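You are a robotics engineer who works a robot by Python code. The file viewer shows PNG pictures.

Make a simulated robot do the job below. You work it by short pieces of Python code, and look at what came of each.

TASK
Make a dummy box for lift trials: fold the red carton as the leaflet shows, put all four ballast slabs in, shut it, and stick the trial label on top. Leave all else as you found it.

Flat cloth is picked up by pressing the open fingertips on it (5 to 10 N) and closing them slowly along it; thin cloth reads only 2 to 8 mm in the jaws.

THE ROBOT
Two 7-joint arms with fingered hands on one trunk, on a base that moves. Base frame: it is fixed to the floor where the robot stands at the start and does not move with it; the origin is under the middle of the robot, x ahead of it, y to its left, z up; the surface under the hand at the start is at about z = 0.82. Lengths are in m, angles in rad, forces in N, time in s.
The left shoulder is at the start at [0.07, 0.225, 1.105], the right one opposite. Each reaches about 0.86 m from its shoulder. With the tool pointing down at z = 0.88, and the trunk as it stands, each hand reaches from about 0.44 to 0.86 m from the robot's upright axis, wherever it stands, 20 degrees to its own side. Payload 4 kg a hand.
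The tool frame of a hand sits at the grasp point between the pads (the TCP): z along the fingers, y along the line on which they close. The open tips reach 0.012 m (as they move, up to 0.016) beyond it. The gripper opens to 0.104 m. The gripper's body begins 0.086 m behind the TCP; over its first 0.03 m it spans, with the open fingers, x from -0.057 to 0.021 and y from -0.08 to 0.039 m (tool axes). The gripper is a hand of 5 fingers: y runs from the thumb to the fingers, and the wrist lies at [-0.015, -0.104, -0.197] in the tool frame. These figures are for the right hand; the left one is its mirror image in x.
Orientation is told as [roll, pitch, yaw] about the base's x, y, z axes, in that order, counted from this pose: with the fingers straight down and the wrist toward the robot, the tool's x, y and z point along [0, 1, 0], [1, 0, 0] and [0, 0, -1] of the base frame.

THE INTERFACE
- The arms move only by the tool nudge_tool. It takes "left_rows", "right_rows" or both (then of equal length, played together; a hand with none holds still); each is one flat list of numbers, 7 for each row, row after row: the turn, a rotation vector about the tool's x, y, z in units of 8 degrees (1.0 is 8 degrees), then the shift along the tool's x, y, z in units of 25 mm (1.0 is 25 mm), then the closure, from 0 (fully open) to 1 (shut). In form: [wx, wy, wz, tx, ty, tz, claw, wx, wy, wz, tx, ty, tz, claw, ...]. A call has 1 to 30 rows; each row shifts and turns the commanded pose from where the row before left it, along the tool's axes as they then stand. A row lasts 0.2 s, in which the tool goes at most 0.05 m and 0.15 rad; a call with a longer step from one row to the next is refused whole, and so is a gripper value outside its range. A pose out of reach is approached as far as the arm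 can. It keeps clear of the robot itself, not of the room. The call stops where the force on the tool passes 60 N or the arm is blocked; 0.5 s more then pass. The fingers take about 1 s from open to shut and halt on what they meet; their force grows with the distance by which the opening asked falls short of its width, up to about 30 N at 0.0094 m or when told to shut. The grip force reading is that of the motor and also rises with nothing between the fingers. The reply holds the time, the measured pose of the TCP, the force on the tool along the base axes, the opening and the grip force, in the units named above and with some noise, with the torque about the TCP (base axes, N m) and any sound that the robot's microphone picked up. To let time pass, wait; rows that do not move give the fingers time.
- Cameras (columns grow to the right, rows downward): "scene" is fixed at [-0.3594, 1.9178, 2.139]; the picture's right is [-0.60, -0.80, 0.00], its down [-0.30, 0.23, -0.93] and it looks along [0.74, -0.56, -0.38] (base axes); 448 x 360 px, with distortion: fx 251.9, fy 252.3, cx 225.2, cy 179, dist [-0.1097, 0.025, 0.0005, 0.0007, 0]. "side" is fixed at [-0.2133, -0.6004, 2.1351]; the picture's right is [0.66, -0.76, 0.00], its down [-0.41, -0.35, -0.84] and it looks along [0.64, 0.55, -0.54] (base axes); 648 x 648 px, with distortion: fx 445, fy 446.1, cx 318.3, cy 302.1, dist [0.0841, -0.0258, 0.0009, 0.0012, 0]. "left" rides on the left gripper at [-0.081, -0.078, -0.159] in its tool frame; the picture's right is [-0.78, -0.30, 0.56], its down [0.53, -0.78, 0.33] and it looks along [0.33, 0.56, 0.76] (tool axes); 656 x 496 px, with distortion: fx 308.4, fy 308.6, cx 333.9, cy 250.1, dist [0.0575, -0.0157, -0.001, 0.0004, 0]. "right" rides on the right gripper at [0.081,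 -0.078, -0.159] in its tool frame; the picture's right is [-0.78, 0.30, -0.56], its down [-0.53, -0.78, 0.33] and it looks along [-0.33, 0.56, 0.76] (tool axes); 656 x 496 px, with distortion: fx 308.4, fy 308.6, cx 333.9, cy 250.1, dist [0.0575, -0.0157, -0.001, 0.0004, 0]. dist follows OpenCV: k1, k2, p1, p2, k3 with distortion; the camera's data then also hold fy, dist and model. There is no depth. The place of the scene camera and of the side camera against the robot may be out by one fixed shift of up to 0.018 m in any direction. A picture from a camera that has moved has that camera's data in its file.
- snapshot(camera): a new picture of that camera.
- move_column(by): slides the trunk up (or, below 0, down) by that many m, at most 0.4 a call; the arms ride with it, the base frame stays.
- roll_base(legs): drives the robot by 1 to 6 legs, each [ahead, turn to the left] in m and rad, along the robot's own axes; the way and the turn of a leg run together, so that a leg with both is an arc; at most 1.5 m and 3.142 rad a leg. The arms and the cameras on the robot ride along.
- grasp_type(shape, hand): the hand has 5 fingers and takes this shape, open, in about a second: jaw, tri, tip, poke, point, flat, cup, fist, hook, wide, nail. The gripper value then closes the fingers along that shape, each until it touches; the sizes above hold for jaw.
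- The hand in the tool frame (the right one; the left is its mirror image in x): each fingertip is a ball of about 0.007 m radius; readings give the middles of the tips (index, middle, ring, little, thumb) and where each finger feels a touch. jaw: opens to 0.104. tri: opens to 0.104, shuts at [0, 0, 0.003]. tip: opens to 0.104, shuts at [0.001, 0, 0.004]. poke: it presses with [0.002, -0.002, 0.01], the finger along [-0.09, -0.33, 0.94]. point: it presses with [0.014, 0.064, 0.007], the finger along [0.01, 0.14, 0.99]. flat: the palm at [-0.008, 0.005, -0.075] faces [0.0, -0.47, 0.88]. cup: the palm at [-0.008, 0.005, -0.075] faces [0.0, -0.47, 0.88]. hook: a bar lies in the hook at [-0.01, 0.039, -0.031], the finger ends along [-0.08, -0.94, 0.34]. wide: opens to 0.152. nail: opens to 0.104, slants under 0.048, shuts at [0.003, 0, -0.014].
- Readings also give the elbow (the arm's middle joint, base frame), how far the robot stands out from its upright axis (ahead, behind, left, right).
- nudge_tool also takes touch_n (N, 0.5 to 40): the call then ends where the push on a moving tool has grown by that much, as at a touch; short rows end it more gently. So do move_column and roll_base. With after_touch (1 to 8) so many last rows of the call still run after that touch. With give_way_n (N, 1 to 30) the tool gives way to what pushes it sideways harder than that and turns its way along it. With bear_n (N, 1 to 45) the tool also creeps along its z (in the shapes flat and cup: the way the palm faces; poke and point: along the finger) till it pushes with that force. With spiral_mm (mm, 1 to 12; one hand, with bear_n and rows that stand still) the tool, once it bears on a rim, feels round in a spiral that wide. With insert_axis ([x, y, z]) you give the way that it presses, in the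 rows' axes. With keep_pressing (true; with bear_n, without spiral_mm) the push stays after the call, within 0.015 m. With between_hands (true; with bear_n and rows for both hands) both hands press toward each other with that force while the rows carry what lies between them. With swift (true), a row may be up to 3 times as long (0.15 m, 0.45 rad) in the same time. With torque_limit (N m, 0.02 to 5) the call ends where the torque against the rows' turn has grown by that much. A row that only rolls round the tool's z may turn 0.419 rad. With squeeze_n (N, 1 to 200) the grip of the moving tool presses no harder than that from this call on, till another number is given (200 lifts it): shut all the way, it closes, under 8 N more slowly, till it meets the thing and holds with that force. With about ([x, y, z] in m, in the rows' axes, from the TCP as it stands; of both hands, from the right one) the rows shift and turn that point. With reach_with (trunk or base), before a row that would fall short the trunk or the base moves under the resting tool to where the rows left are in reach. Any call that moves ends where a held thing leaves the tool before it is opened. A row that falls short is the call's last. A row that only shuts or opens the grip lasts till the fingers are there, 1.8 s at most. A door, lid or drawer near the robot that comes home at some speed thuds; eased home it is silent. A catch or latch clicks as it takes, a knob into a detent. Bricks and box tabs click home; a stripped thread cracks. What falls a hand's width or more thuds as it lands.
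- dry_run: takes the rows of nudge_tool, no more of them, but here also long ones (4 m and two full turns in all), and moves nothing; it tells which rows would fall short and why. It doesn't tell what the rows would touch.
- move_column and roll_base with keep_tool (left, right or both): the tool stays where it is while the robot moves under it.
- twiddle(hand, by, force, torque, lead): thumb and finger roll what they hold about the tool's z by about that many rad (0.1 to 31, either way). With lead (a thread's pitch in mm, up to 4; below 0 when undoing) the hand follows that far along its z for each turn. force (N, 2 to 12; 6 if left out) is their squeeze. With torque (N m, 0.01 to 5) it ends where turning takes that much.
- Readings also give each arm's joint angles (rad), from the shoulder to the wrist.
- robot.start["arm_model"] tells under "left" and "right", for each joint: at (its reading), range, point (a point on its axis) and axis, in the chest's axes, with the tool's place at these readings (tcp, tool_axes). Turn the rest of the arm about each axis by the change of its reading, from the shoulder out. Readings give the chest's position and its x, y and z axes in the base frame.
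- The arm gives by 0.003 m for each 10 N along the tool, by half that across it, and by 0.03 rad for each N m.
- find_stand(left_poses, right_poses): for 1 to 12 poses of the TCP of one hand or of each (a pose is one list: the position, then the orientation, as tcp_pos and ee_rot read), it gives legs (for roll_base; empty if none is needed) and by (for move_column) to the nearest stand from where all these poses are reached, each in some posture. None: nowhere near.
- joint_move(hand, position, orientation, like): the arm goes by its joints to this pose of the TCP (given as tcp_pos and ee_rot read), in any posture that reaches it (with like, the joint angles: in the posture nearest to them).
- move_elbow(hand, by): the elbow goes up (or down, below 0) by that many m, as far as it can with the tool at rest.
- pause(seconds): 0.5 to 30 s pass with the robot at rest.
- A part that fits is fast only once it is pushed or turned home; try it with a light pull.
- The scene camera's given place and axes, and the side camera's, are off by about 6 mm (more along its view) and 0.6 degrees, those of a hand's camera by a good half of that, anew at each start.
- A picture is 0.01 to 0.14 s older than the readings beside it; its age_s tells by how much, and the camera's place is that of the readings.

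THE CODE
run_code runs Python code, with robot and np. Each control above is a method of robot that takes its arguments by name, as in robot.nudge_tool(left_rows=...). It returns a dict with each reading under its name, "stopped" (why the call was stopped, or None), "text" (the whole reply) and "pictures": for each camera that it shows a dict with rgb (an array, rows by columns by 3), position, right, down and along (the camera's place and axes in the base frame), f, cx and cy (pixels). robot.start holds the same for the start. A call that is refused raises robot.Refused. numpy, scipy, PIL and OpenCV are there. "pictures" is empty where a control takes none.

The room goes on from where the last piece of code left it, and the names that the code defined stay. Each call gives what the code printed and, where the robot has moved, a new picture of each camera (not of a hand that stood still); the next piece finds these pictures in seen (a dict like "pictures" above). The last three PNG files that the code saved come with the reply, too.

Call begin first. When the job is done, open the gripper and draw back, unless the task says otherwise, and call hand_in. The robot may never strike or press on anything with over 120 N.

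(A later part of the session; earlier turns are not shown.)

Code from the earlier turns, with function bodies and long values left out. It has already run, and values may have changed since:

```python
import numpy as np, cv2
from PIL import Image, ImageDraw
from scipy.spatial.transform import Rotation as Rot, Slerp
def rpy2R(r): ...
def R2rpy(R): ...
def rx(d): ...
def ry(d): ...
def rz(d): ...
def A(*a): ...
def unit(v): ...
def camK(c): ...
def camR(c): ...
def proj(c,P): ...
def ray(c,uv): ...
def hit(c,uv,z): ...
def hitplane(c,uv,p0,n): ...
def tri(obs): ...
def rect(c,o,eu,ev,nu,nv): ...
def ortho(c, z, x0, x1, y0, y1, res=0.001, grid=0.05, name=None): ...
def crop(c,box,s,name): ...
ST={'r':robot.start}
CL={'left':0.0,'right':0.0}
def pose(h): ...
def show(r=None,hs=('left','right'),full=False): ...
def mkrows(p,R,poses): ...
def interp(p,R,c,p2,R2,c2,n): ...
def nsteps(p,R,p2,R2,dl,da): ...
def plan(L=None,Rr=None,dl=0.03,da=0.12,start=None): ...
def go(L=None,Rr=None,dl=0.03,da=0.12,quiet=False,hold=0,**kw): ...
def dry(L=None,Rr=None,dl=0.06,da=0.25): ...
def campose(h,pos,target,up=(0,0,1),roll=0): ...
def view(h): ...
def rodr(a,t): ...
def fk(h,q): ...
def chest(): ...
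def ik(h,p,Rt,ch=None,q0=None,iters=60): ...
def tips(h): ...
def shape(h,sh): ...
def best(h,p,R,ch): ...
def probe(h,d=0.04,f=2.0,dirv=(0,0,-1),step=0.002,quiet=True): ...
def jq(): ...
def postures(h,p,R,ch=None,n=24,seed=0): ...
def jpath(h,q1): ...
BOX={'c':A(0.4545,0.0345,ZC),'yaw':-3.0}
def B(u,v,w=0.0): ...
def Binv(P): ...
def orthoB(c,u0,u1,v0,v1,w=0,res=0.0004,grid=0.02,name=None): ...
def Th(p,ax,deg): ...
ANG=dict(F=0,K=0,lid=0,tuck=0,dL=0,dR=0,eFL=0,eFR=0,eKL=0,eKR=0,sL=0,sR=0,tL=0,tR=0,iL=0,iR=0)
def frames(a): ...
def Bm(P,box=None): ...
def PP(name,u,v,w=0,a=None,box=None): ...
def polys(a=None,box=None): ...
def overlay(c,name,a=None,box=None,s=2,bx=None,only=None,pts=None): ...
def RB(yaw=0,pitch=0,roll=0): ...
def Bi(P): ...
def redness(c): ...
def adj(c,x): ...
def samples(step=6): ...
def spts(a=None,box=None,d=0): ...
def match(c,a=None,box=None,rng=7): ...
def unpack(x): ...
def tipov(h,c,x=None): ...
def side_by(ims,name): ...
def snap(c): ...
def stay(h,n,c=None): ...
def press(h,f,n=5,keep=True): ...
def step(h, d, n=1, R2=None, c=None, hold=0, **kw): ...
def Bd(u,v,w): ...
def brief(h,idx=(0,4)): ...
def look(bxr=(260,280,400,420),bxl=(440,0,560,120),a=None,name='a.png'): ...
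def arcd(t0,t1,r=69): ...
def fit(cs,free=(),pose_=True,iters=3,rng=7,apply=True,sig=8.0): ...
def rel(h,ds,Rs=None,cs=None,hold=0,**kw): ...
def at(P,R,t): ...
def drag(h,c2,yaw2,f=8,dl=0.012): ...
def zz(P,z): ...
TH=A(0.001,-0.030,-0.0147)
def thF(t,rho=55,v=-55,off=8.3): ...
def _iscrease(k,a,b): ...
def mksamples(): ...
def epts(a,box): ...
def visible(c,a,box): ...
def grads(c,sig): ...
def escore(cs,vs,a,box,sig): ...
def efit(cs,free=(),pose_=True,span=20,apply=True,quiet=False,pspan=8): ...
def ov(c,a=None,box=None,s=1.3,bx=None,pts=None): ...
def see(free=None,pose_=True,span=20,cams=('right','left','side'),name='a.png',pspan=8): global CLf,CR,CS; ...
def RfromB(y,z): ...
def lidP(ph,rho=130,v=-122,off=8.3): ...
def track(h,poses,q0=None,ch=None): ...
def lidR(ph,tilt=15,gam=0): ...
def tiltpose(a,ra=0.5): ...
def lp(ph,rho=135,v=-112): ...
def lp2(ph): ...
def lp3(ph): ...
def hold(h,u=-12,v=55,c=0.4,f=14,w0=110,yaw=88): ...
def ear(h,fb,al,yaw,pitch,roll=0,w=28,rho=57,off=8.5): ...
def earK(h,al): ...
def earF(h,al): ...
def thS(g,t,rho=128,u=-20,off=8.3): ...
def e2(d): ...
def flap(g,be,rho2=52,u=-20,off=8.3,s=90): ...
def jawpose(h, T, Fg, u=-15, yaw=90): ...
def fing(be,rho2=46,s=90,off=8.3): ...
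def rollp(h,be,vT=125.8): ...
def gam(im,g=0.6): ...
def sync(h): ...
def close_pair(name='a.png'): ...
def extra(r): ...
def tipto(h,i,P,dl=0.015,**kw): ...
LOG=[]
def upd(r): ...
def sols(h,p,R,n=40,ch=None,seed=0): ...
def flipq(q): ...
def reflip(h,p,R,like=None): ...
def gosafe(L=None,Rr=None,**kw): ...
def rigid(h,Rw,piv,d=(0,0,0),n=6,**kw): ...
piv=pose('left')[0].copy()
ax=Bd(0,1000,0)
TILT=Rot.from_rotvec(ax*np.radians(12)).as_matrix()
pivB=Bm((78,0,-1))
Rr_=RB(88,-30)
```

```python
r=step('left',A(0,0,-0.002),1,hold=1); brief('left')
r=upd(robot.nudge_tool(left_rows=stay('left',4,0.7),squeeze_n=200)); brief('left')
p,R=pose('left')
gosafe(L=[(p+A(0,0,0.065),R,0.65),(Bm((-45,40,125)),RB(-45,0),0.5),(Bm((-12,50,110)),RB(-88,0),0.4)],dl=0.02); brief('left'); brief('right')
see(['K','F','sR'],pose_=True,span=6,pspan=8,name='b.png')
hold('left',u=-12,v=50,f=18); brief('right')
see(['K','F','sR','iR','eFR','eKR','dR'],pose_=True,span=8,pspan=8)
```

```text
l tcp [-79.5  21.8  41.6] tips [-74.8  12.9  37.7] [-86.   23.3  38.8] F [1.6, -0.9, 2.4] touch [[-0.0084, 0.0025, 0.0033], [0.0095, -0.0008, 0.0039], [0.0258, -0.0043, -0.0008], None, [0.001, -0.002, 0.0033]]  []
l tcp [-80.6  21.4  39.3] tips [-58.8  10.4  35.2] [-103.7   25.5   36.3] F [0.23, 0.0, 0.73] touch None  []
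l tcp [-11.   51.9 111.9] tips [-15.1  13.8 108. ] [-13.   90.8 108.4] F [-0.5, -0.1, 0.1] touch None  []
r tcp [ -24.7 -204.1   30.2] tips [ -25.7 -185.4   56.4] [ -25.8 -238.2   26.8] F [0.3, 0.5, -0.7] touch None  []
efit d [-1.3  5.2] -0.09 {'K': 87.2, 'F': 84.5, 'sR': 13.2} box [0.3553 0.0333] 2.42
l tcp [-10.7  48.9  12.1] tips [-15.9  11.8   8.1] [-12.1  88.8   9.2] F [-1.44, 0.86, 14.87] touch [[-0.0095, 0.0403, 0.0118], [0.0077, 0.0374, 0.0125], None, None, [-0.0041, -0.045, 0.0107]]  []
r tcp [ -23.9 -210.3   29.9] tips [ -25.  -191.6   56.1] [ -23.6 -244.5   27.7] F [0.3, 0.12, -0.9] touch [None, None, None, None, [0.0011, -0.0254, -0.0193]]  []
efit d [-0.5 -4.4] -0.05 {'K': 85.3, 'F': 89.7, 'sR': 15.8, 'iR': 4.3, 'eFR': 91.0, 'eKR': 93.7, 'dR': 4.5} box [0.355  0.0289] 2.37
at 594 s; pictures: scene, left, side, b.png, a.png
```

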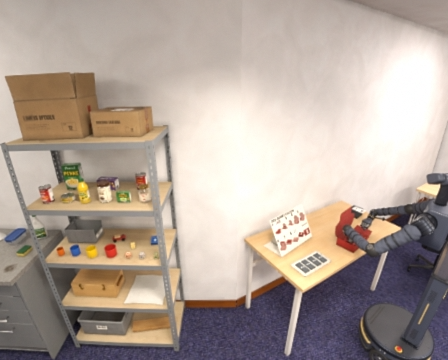

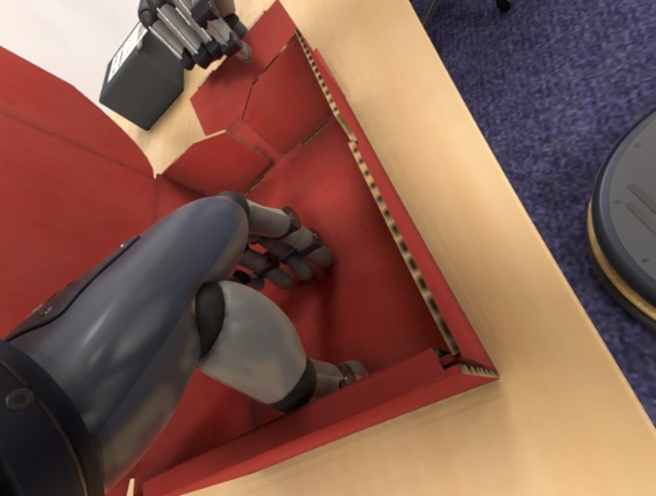

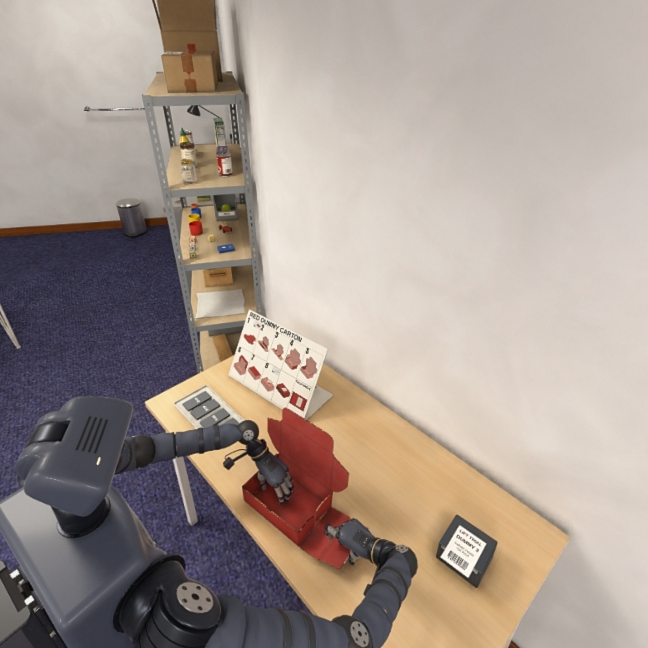

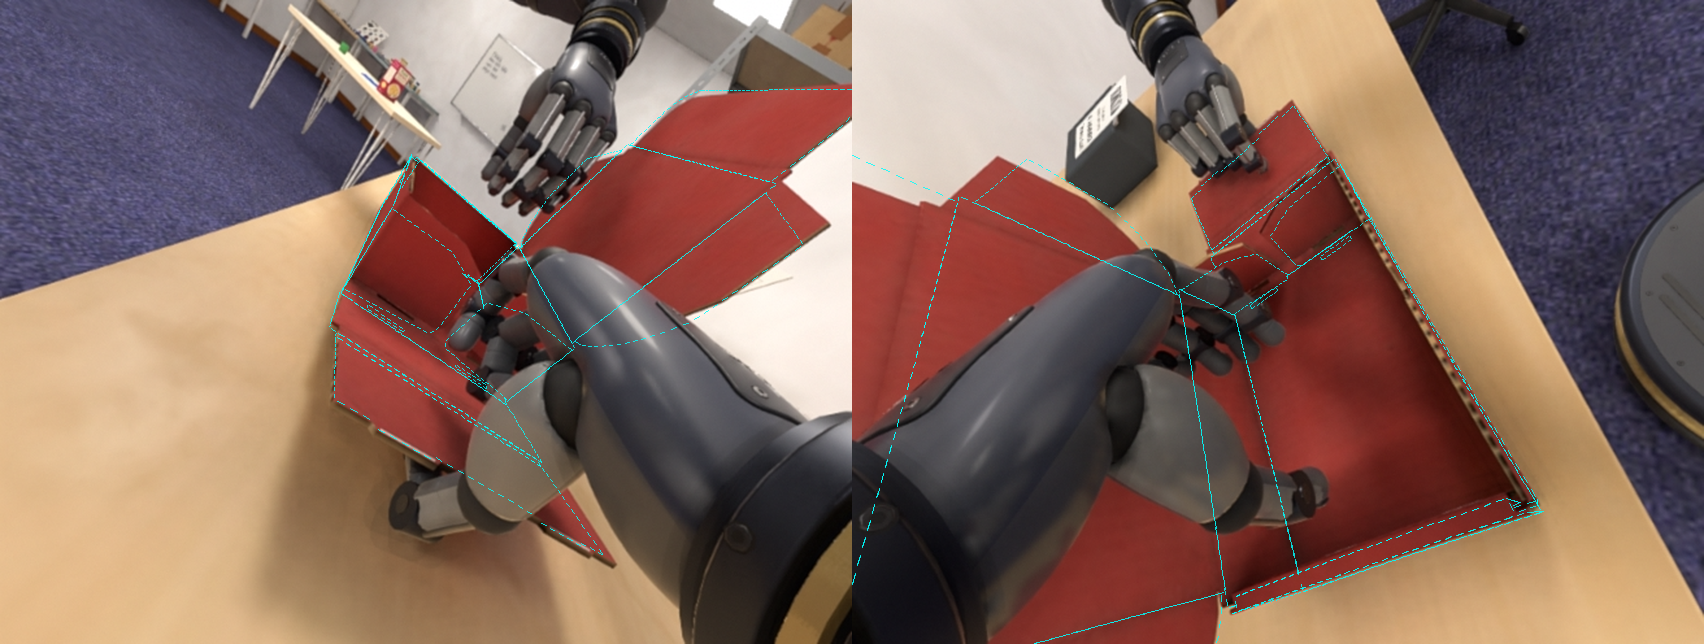

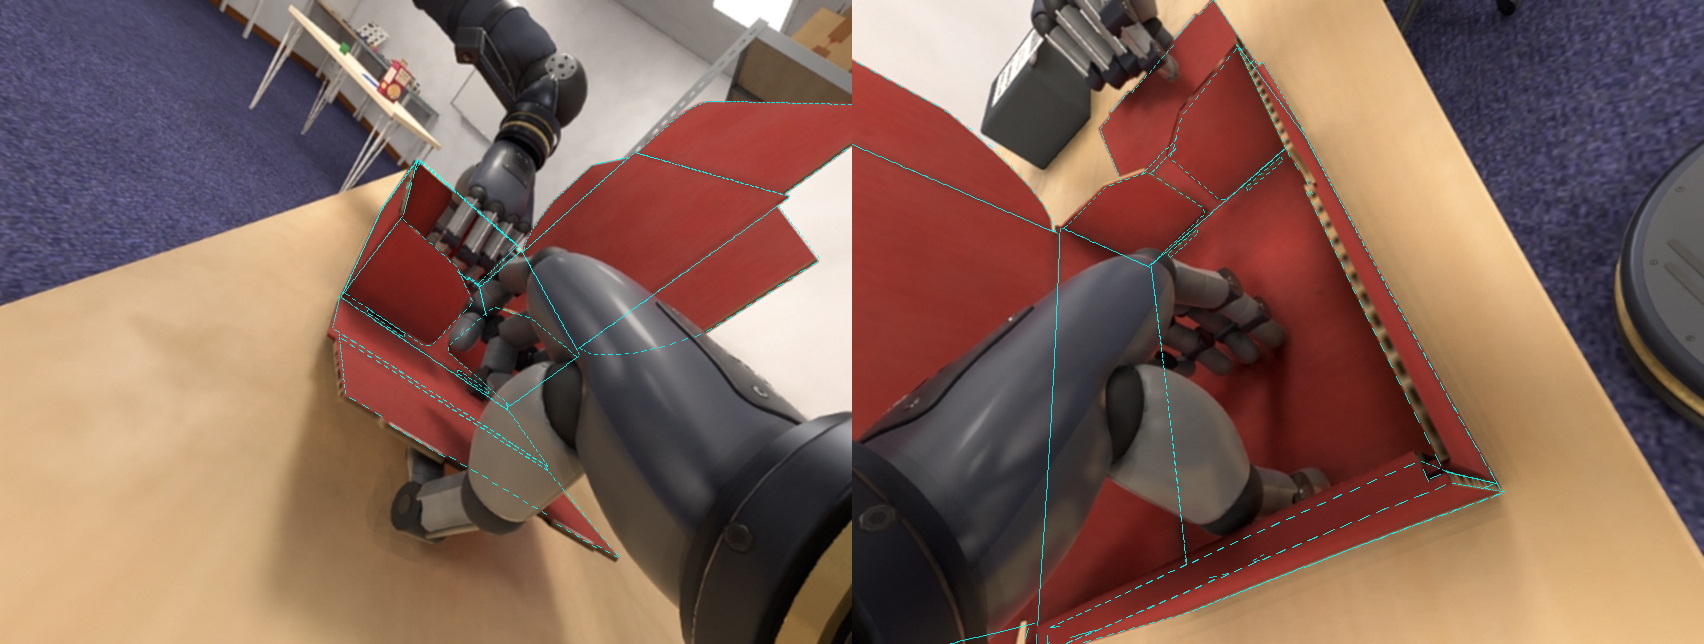

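```python
r=press('left',18,4)
Rr_=RB(88,-30)
wp=[(at(thS(-1,t,u=-22),Rr_,TH),Rr_,0.56) for t in (22,30,38,46)]
gosafe(Rr=wp,dl=0.008); brief('right')
wp=[(at(thS(-1,t,rho=126,u=-22),Rr_,TH),Rr_,0.56) for t in (54,62,70,78)]
gosafe(Rr=wp,dl=0.008); brief('right')
ANG.update(sR=66,tR=12,iR=12)
see(['sR','tR','iR'],pose_=True,span=14,pspan=4)
```

```text
t=595.5 stopped: None
  left p [0.3425 0.0818 0.8343] rpy [  0.4  -0.2 -85.7] F [-1.4, 2.2, 17.1] T [-0.04, -0.02, -0.09] w 0.0621 g 0.0
   | left_mean force: [-2.29, 1.58, 18.04]
   | left_still pressing with: 18
   | left_touch: [[-0.0105, 0.0396, 0.0111], [0.0078, 0.0368, 0.0114], -, -, [-0.0038, -0.0442, 0.0109]]
   | right_mean force: [0.06, -0.32, -0.54]
   | right_touch: [-, -, -, -, [0.001, -0.0249, -0.0193]]
   | left joints allow a turn about the tool's z of: [1.396, -2.269]
r tcp [ -18.  -178.1   88.5] tips [ -18.1 -159.4  114.7] [ -19.6 -212.2   86.3] F [-0.4, -1.1, -1.4] touch [None, None, None, None, [0.001, -0.0241, -0.0162]]  []
r tcp [ -21.1 -119.9  124.4] tips [ -21.1 -101.4  150.8] [ -23.3 -154.   121.6] F [-0.7, -1.4, -0.3] touch [None, None, None, None, [-0.0026, -0.0245, -0.0054]]  []
efit d [-1.3 -0.7] 0.16 {'sR': 67.4, 'tR': 11.6, 'iR': 10.6} box [0.3537 0.0281] 2.54
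at 602 s; pictures: scene, right, left, side, a.png
```

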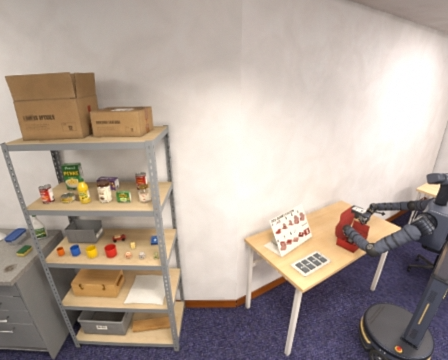

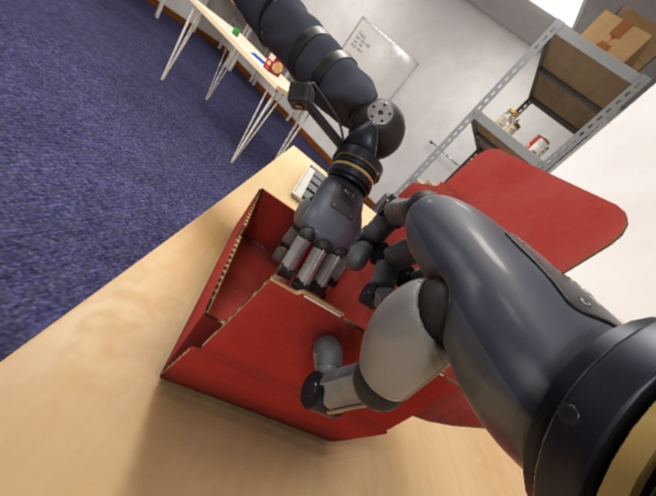

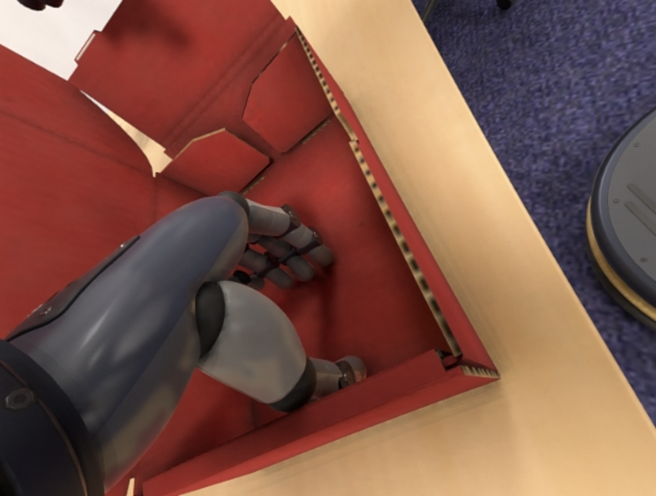

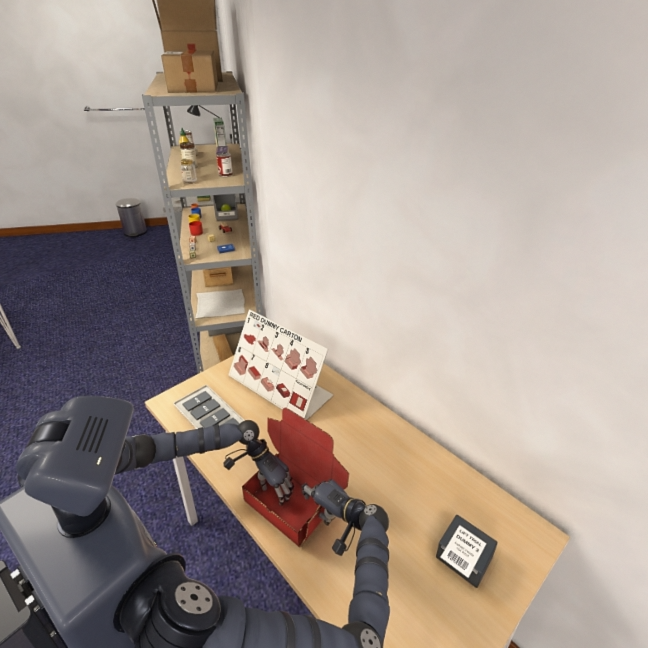

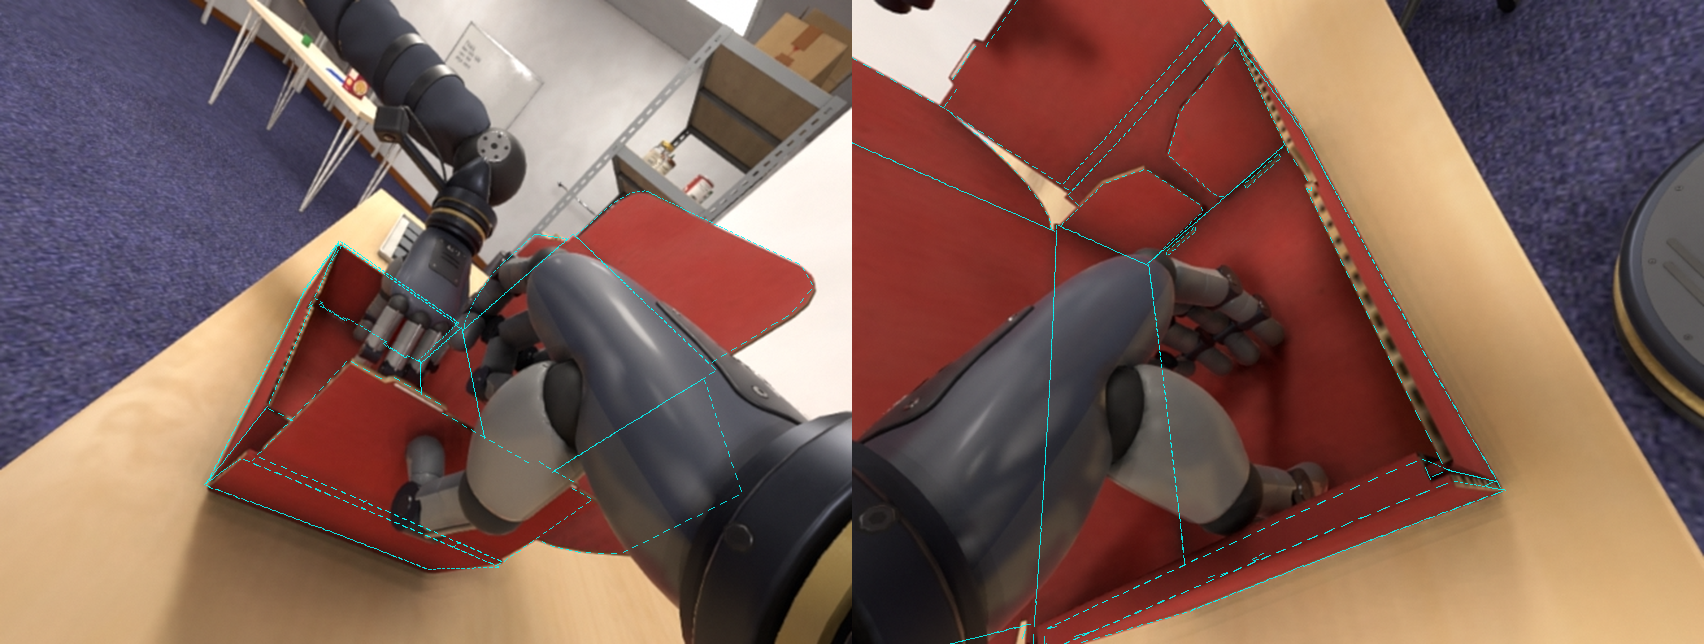

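```python
wp=[(at(thS(-1,t,rho=126,u=-22),Rr_,TH),Rr_,0.56) for t in (86,94)]+[(at(flap(-1,b,u=-22),Rr_,TH),Rr_,0.56) for b in (25,35,45,52)]
gosafe(Rr=wp,dl=0.008,hold=3); brief('right')
ANG.update(sR=89,tR=26,iR=26)
see(['sR','tR','iR'],pose_=True,span=10,pspan=4,name='b.png')
wp=[(at(flap(-1,b,u=-22),Rr_,TH),Rr_,0.56) for b in (35,20)]+[(at(thS(-1,t,rho=126,u=-22),Rr_,TH),Rr_,0.56) for t in (86,74,62)]+[(at(Bm((-20,-255,110)),Rr_,TH),Rr_,0.56)]
gosafe(Rr=wp,dl=0.012); brief('right')
ANG.update(sR=56,tR=10,iR=10)
shape('right','jaw')
see(['sR','tR','iR'],pose_=True,span=14,pspan=4)
```

```text
r tcp [-19.6 -45.1 116.9] tips [-19.6 -26.6 143.3] [-21.6 -79.8 113.7] F [0.31, -1.69, 1.07] touch [None, None, None, None, [-0.0016, -0.0248, -0.0065]]  []
efit d [0.4 1.3] -0.02 {'sR': 90.6, 'tR': 25.4, 'iR': 26.0} box [0.354  0.0295] 2.51
r tcp [ -18.6 -221.9  113.3] tips [ -18.6 -203.   139.4] [ -20.6 -256.6  110.6] F [0.0, 1.1, -0.4] touch None  []
right jaw [[0.0061, 0.0572, 0.0034], [-0.0117, 0.056, 0.0039], [-0.0274, 0.0527, 0.0023], [-0.0436, 0.047, -0.0145], [0.0019, -0.0578, 0.0014]] 0.0962
efit d [-0.1  0.1] 0.0 {'sR': 62.4, 'tR': 9.4, 'iR': 7.0} box [0.354  0.0295] 2.51
at 610 s; pictures: scene, right, side, b.png, a.png
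```

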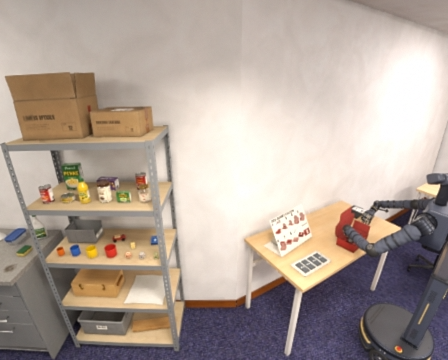

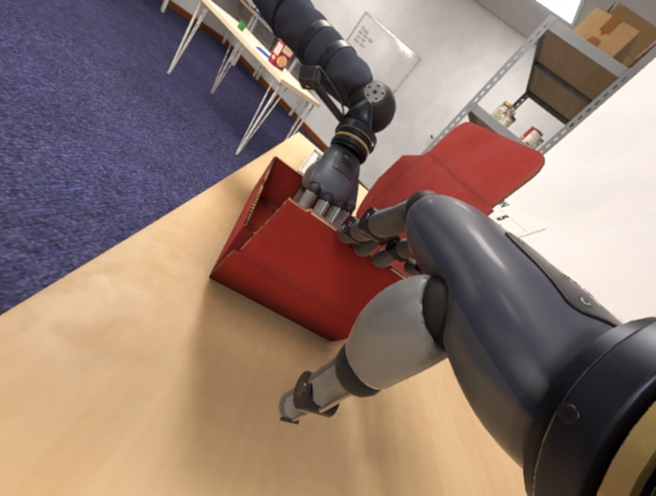

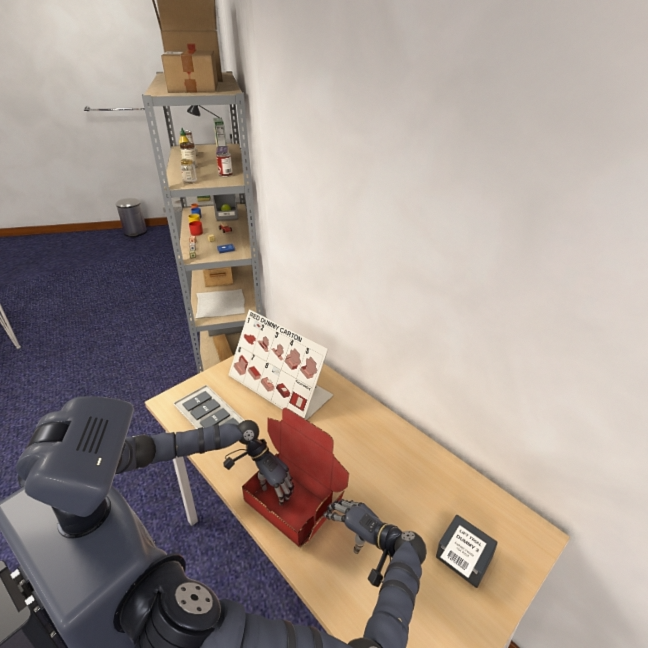

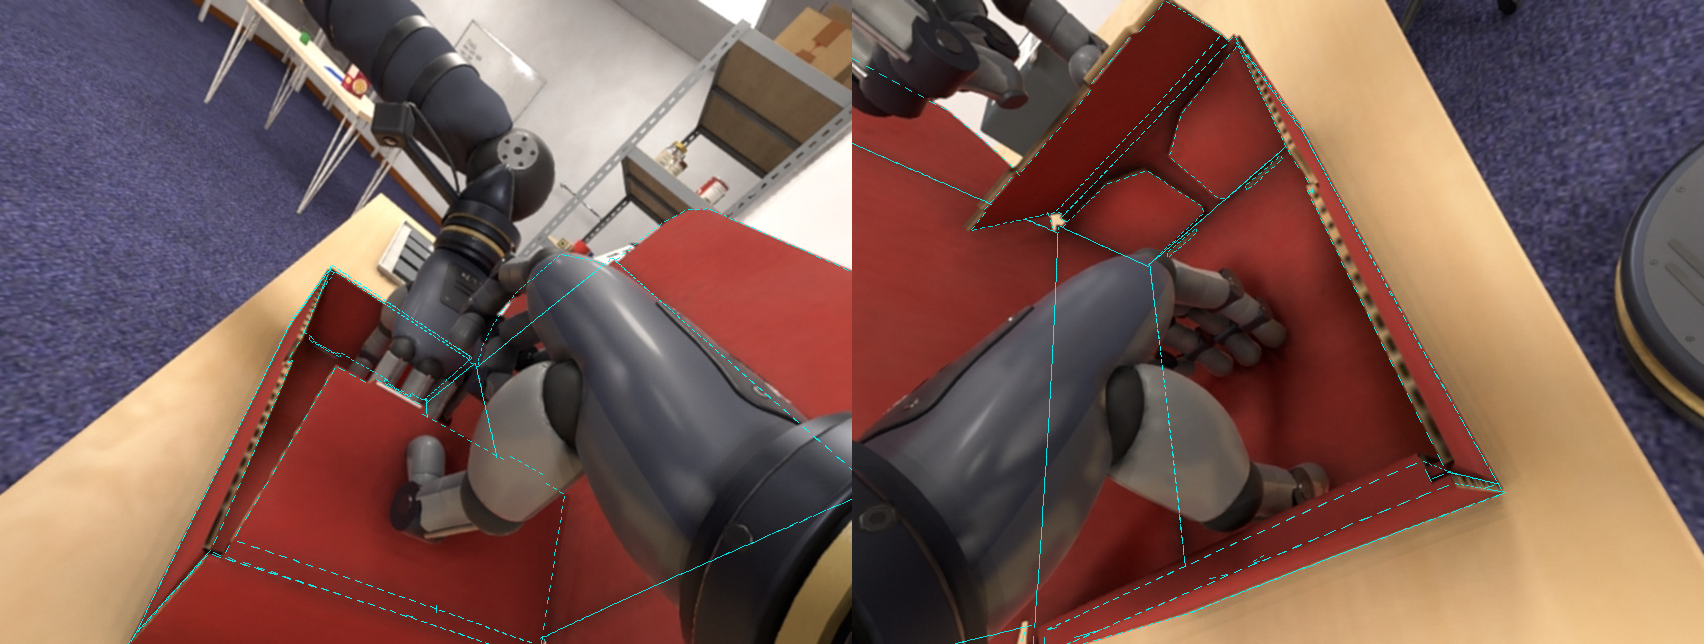

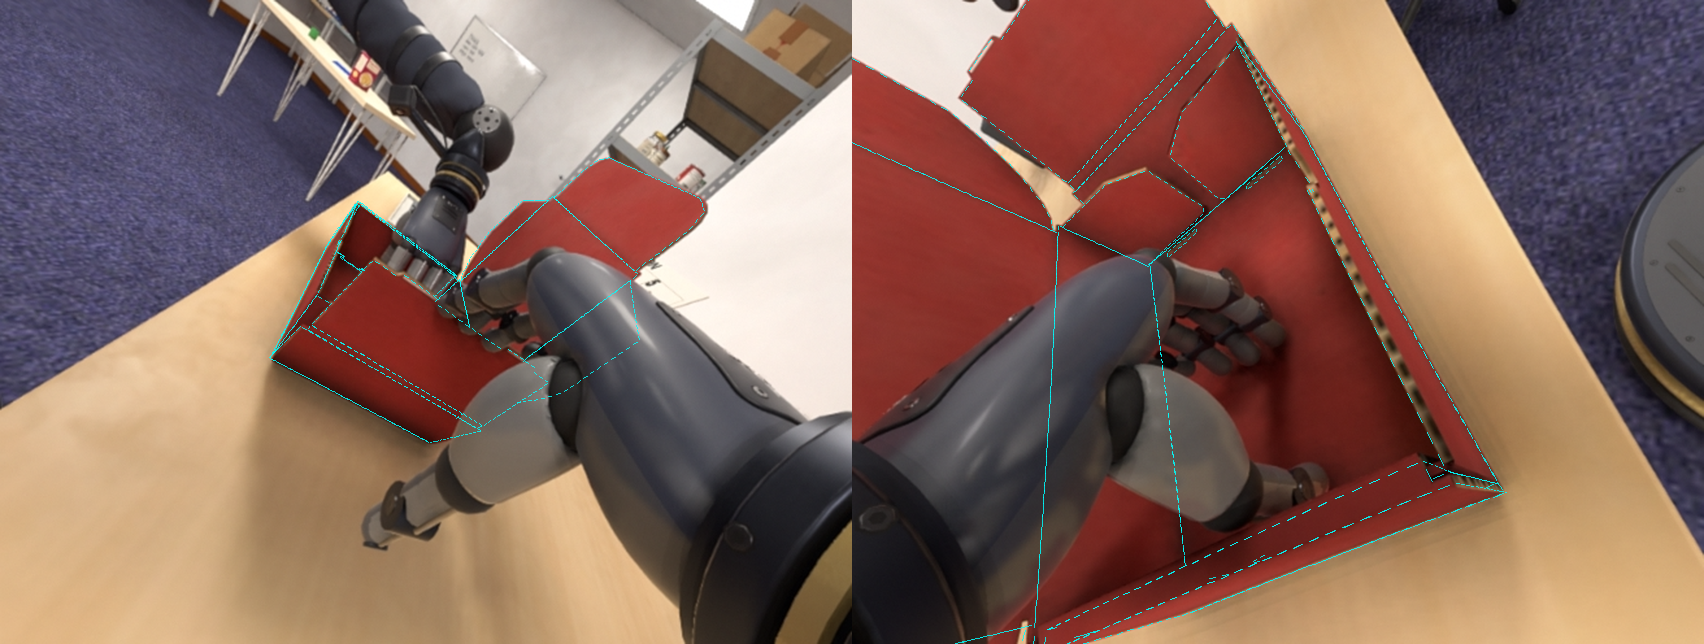

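```python
p,R,c=rollp('right',60)
gosafe(Rr=[(pose('right')[0]+Bd(0,-35,0),None,0.3),(p+Bd(0,-125,0),R,c)]); brief('right')
gosafe(Rr=[(p+Bd(0,-45,0),R,c),(p+Bd(0,-15,0),R,c)],dl=0.008); brief('right')
gosafe(Rr=[(p,R,c)],dl=0.006); brief('right')
gosafe(Rr=[rollp('right',b) for b in (70,80,90)],dl=0.006,da=0.06); brief('right')
ANG.update(sR=90,tR=45,iR=45)
see(['sR','tR','iR'],pose_=True,span=10,pspan=4,name='b.png')
gosafe(Rr=[rollp('right',b) for b in (100,110,120)],dl=0.006,da=0.06); brief('right')
gosafe(Rr=[rollp('right',b) for b in (130,140)],dl=0.006,da=0.06); brief('right'); brief('left')
ANG.update(sR=90,tR=70,iR=70)
see(['sR','tR','iR','K','F'],pose_=True,span=10,pspan=4)
```

```text
r tcp [ -13.8 -228.7   77.5] tips [ -20.2 -202.   105. ] [ -13.4 -250.4   44.3] F [0.3, 0.2, 0.3] touch None  []
r tcp [ -14.9 -119.4   78.7] tips [-21.  -92.7 106.3] [ -14.8 -141.    45.5] F [0.0, -2.1, 1.3] touch [None, [-0.0078, 0.0353, 0.0119], None, None, None]  []
r tcp [ -14.5 -105.4   77.1] tips [-21.  -78.7 104.6] [ -14.  -127.    43.9] F [0.3, -1.9, 1.6] touch [None, [-0.0102, 0.039, 0.0123], None, None, None]  []
r tcp [-15.9 -97.4  66.7] tips [-20.8 -65.   81.7] [ -16.1 -126.6   45. ] F [0.6, -0.6, 2.8] touch [None, [-0.0096, 0.0328, 0.012], None, None, None]  []
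efit d [-0.1 -0.2] -0.09 {'sR': 89.8, 'tR': 44.0, 'iR': 45.0} box [0.3539 0.0294] 2.42
r tcp [-14.2 -96.5  54.6] tips [-19.9 -68.5  57.6] [ -14.3 -123.1   45.1] F [-0.2, -2.2, 4.4] touch [[0.0062, 0.0241, 0.0074], [-0.0158, 0.0285, 0.0118], [-0.0302, 0.0229, 0.007], None, [-0.0003, -0.023, 0.0039]]  []
r tcp [ -15.  -100.1   42.4] tips [-21.1 -76.2  41.2] [ -15.  -123.8   37.7] F [0.8, -1.6, 5.7] touch [[0.0056, 0.0192, 0.0081], None, [-0.0275, 0.0166, 0.0037], None, [-0.0004, -0.0174, 0.003]]  []
l tcp [-8.  52.8 12.7] tips [-12.3  15.2   9. ] [-9. 91.  9.] F [0.2, -0.8, 17.3] touch [[-0.0091, 0.0401, 0.0113], [0.0073, 0.0359, 0.012], None, None, [-0.0044, -0.0431, 0.012]]  []
efit d [ 0. -0.] -0.02 {'sR': 90.2, 'tR': 70.6, 'iR': 68.5, 'K': 85.8, 'F': 89.7} box [0.3539 0.0294] 2.4
at 623 s; pictures: scene, right, side, b.png, a.png
```

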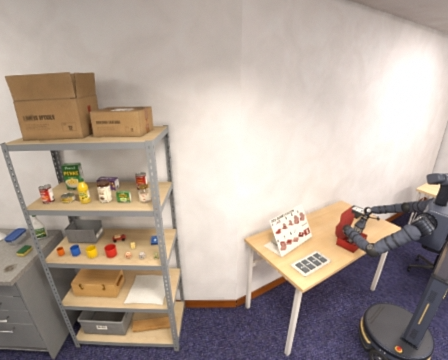

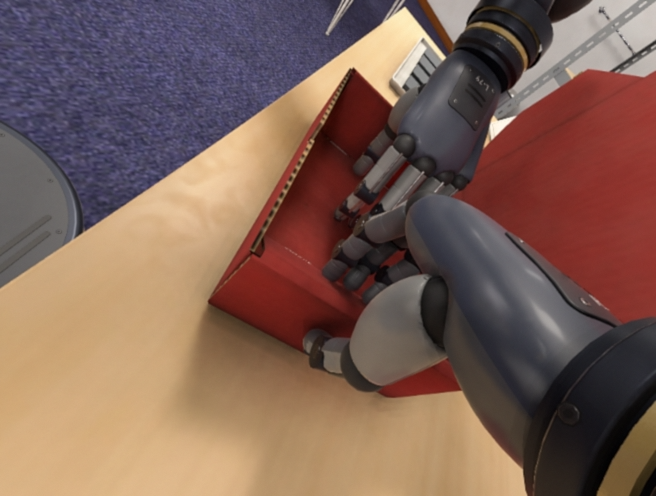

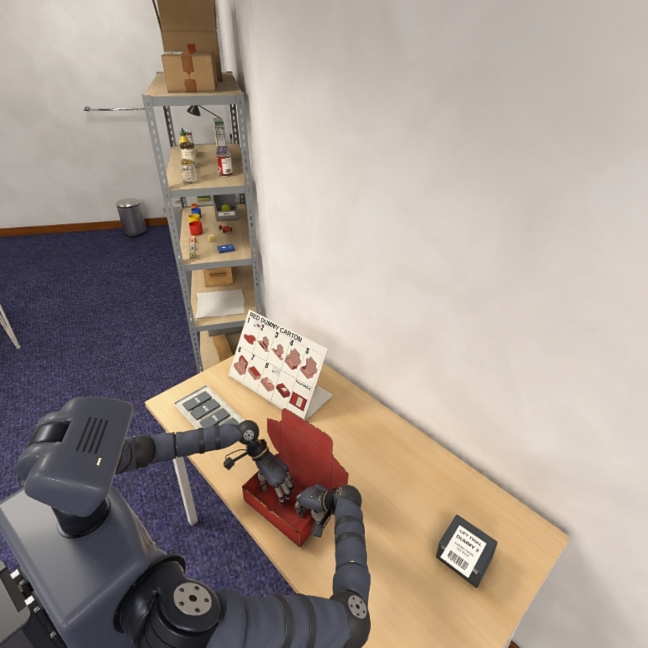

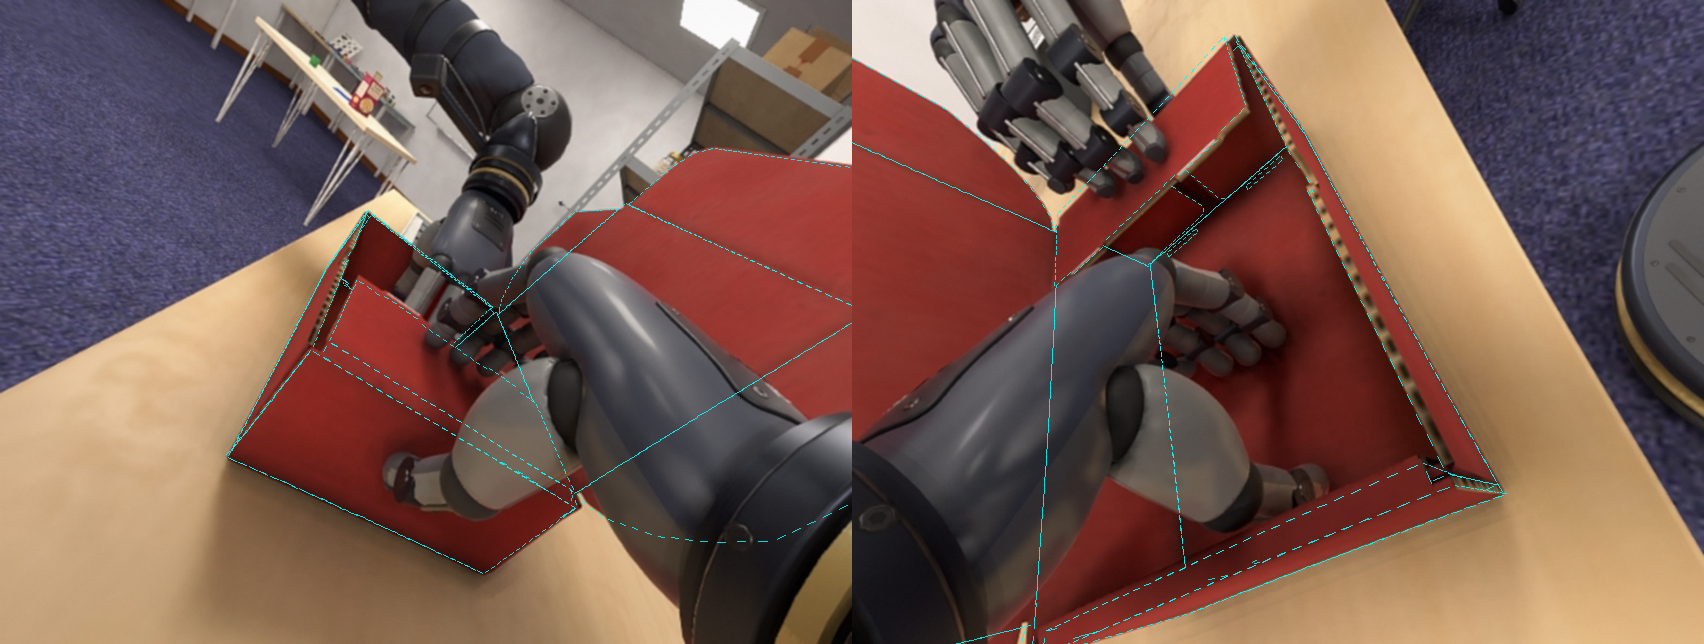

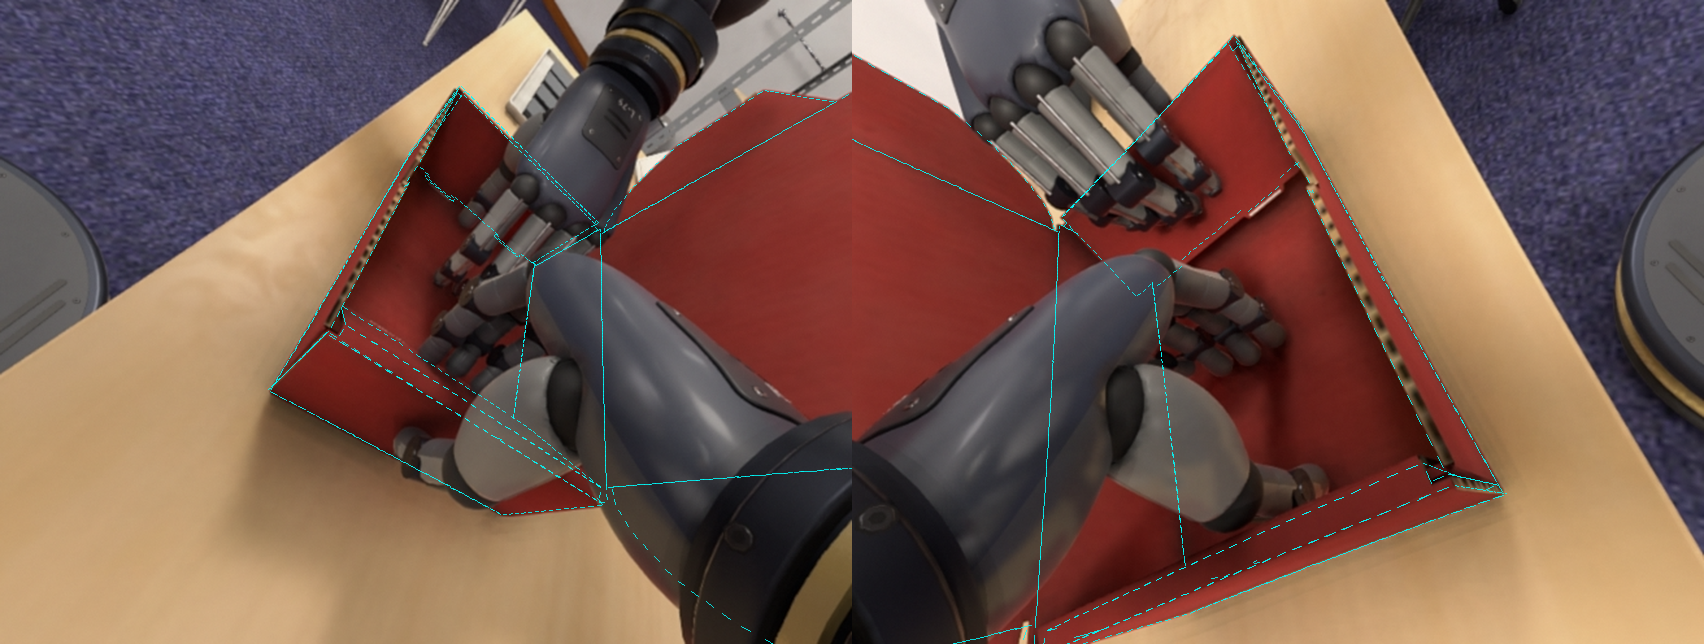

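```python
LOG.clear()
p,R,c=jawpose('right',(127,21),(79,19),u=-12)
gosafe(Rr=[(p+A(0,0,0.002),R,c)],dl=0.004,da=0.04,hold=2,squeeze_n=25); brief('right'); r=ST['r']; print('  w',r['right_width'],r['right_grip_force'],c)
r=step('right',Bd(0,0,-3),2,hold=1); brief('right')
c0=CL['right']
for i in range(4):
    r=step('right',Bd(0,-2.7,0.5),2,c=c0+(i+1)*(0.925-c0)/4,hold=2,squeeze_n=25); brief('right'); print('  c',round(CL['right'],2),'w',r['right_width'],r['right_grip_force'])
r=upd(robot.nudge_tool(right_rows=stay('right',3,1.0),squeeze_n=14)); brief('right'); print('  w',r['right_width'],r['right_grip_force'])
ANG.update(sR=91,tR=88,iR=92,eFR=90,eKR=90)
see()
gam(Image.fromarray(CLf['rgb']).crop((120,10,380,230)).resize((1040,880),Image.LANCZOS)).save('b.png')
```

```text
r tcp [ -12.6 -101.2   23.7] tips [-18.6 -80.2  19.3] [ -12.3 -124.3   22. ] F [0.08, 1.23, 1.42] touch [[0.0058, 0.0165, 0.006], [-0.0104, 0.0169, 0.0059], [-0.0273, 0.0148, 0.0021], None, [-0.0002, -0.0157, 0.0026]]  []
  w 0.0317 0.0 0.6822918404052187
r tcp [ -11.9 -102.3   21.1] tips [-17.5 -79.4  17.2] [ -11.9 -124.3   19.7] F [-0.8, 0.6, 1.3] touch [[0.005, 0.0156, 0.0054], [-0.0112, 0.017, 0.0063], [-0.027, 0.0152, 0.0017], None, [-0.0001, -0.0152, 0.002]]  []
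r tcp [ -12.8 -105.6   22.2] tips [-19.5 -86.1  17.5] [ -12.8 -125.2   20. ] F [-0.2, -0.98, -0.04] touch [[0.0062, 0.0139, 0.0058], [-0.0109, 0.0149, 0.0059], None, None, [0.0004, -0.0124, 0.0022]]  []
  c 0.74 w 0.0251 2.1
r tcp [ -12.5 -107.1   21.3] tips [-18.7 -87.9  16.2] [ -11.8 -123.6   20.5] F [-0.14, 2.1, 0.17] touch [[0.0066, 0.0149, 0.0047], [-0.0112, 0.015, 0.0064], [-0.0278, 0.0131, 0.0019], None, [0.0002, -0.0103, 0.0012]]  []
  c 0.8 w 0.0225 9.3
   >> 629.8 ['heard: click, click']
r tcp [ -11.8 -113.6   20.4] tips [ -17.4 -101.7   17. ] [ -11.1 -121.4   19.5] F [0.13, -3.02, -2.88] touch [[0.0058, 0.007, 0.003], [-0.0097, 0.0078, 0.0027], None, None, [-0.0006, -0.0031, 0.0011]]  ['heard: click, click']
  c 0.86 w 0.0137 7.5
   >> 631.1 ['heard: click, click, click, click']
r tcp [ -11.6 -112.6   22.8] tips [ -17.5 -101.8   19.7] [ -11.4 -121.9   21.1] F [0.66, -0.41, -1.79] touch [[0.0069, 0.0059, 0.0026], [-0.0106, 0.0058, 0.0028], None, [-0.0435, 0.006, -0.0124], [0.0, -0.0033, 0.0022]]  ['heard: click, click, click, click']
  c 0.93 w 0.01 11.1
r tcp [ -11.8 -112.5   22.9] tips [ -16.8 -101.5   19.7] [ -11.6 -121.8   21.2] F [0.52, 0.52, -1.06] touch [[0.0052, 0.0061, 0.0026], [-0.0114, 0.0059, 0.0031], [-0.027, 0.0056, -0.0003], [-0.0426, 0.0046, -0.0121], [0.0, -0.0036, 0.0017]]  []
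  w 0.0093 14.3
at 632 s; pictures: scene, right, side, a.png, b.png
```

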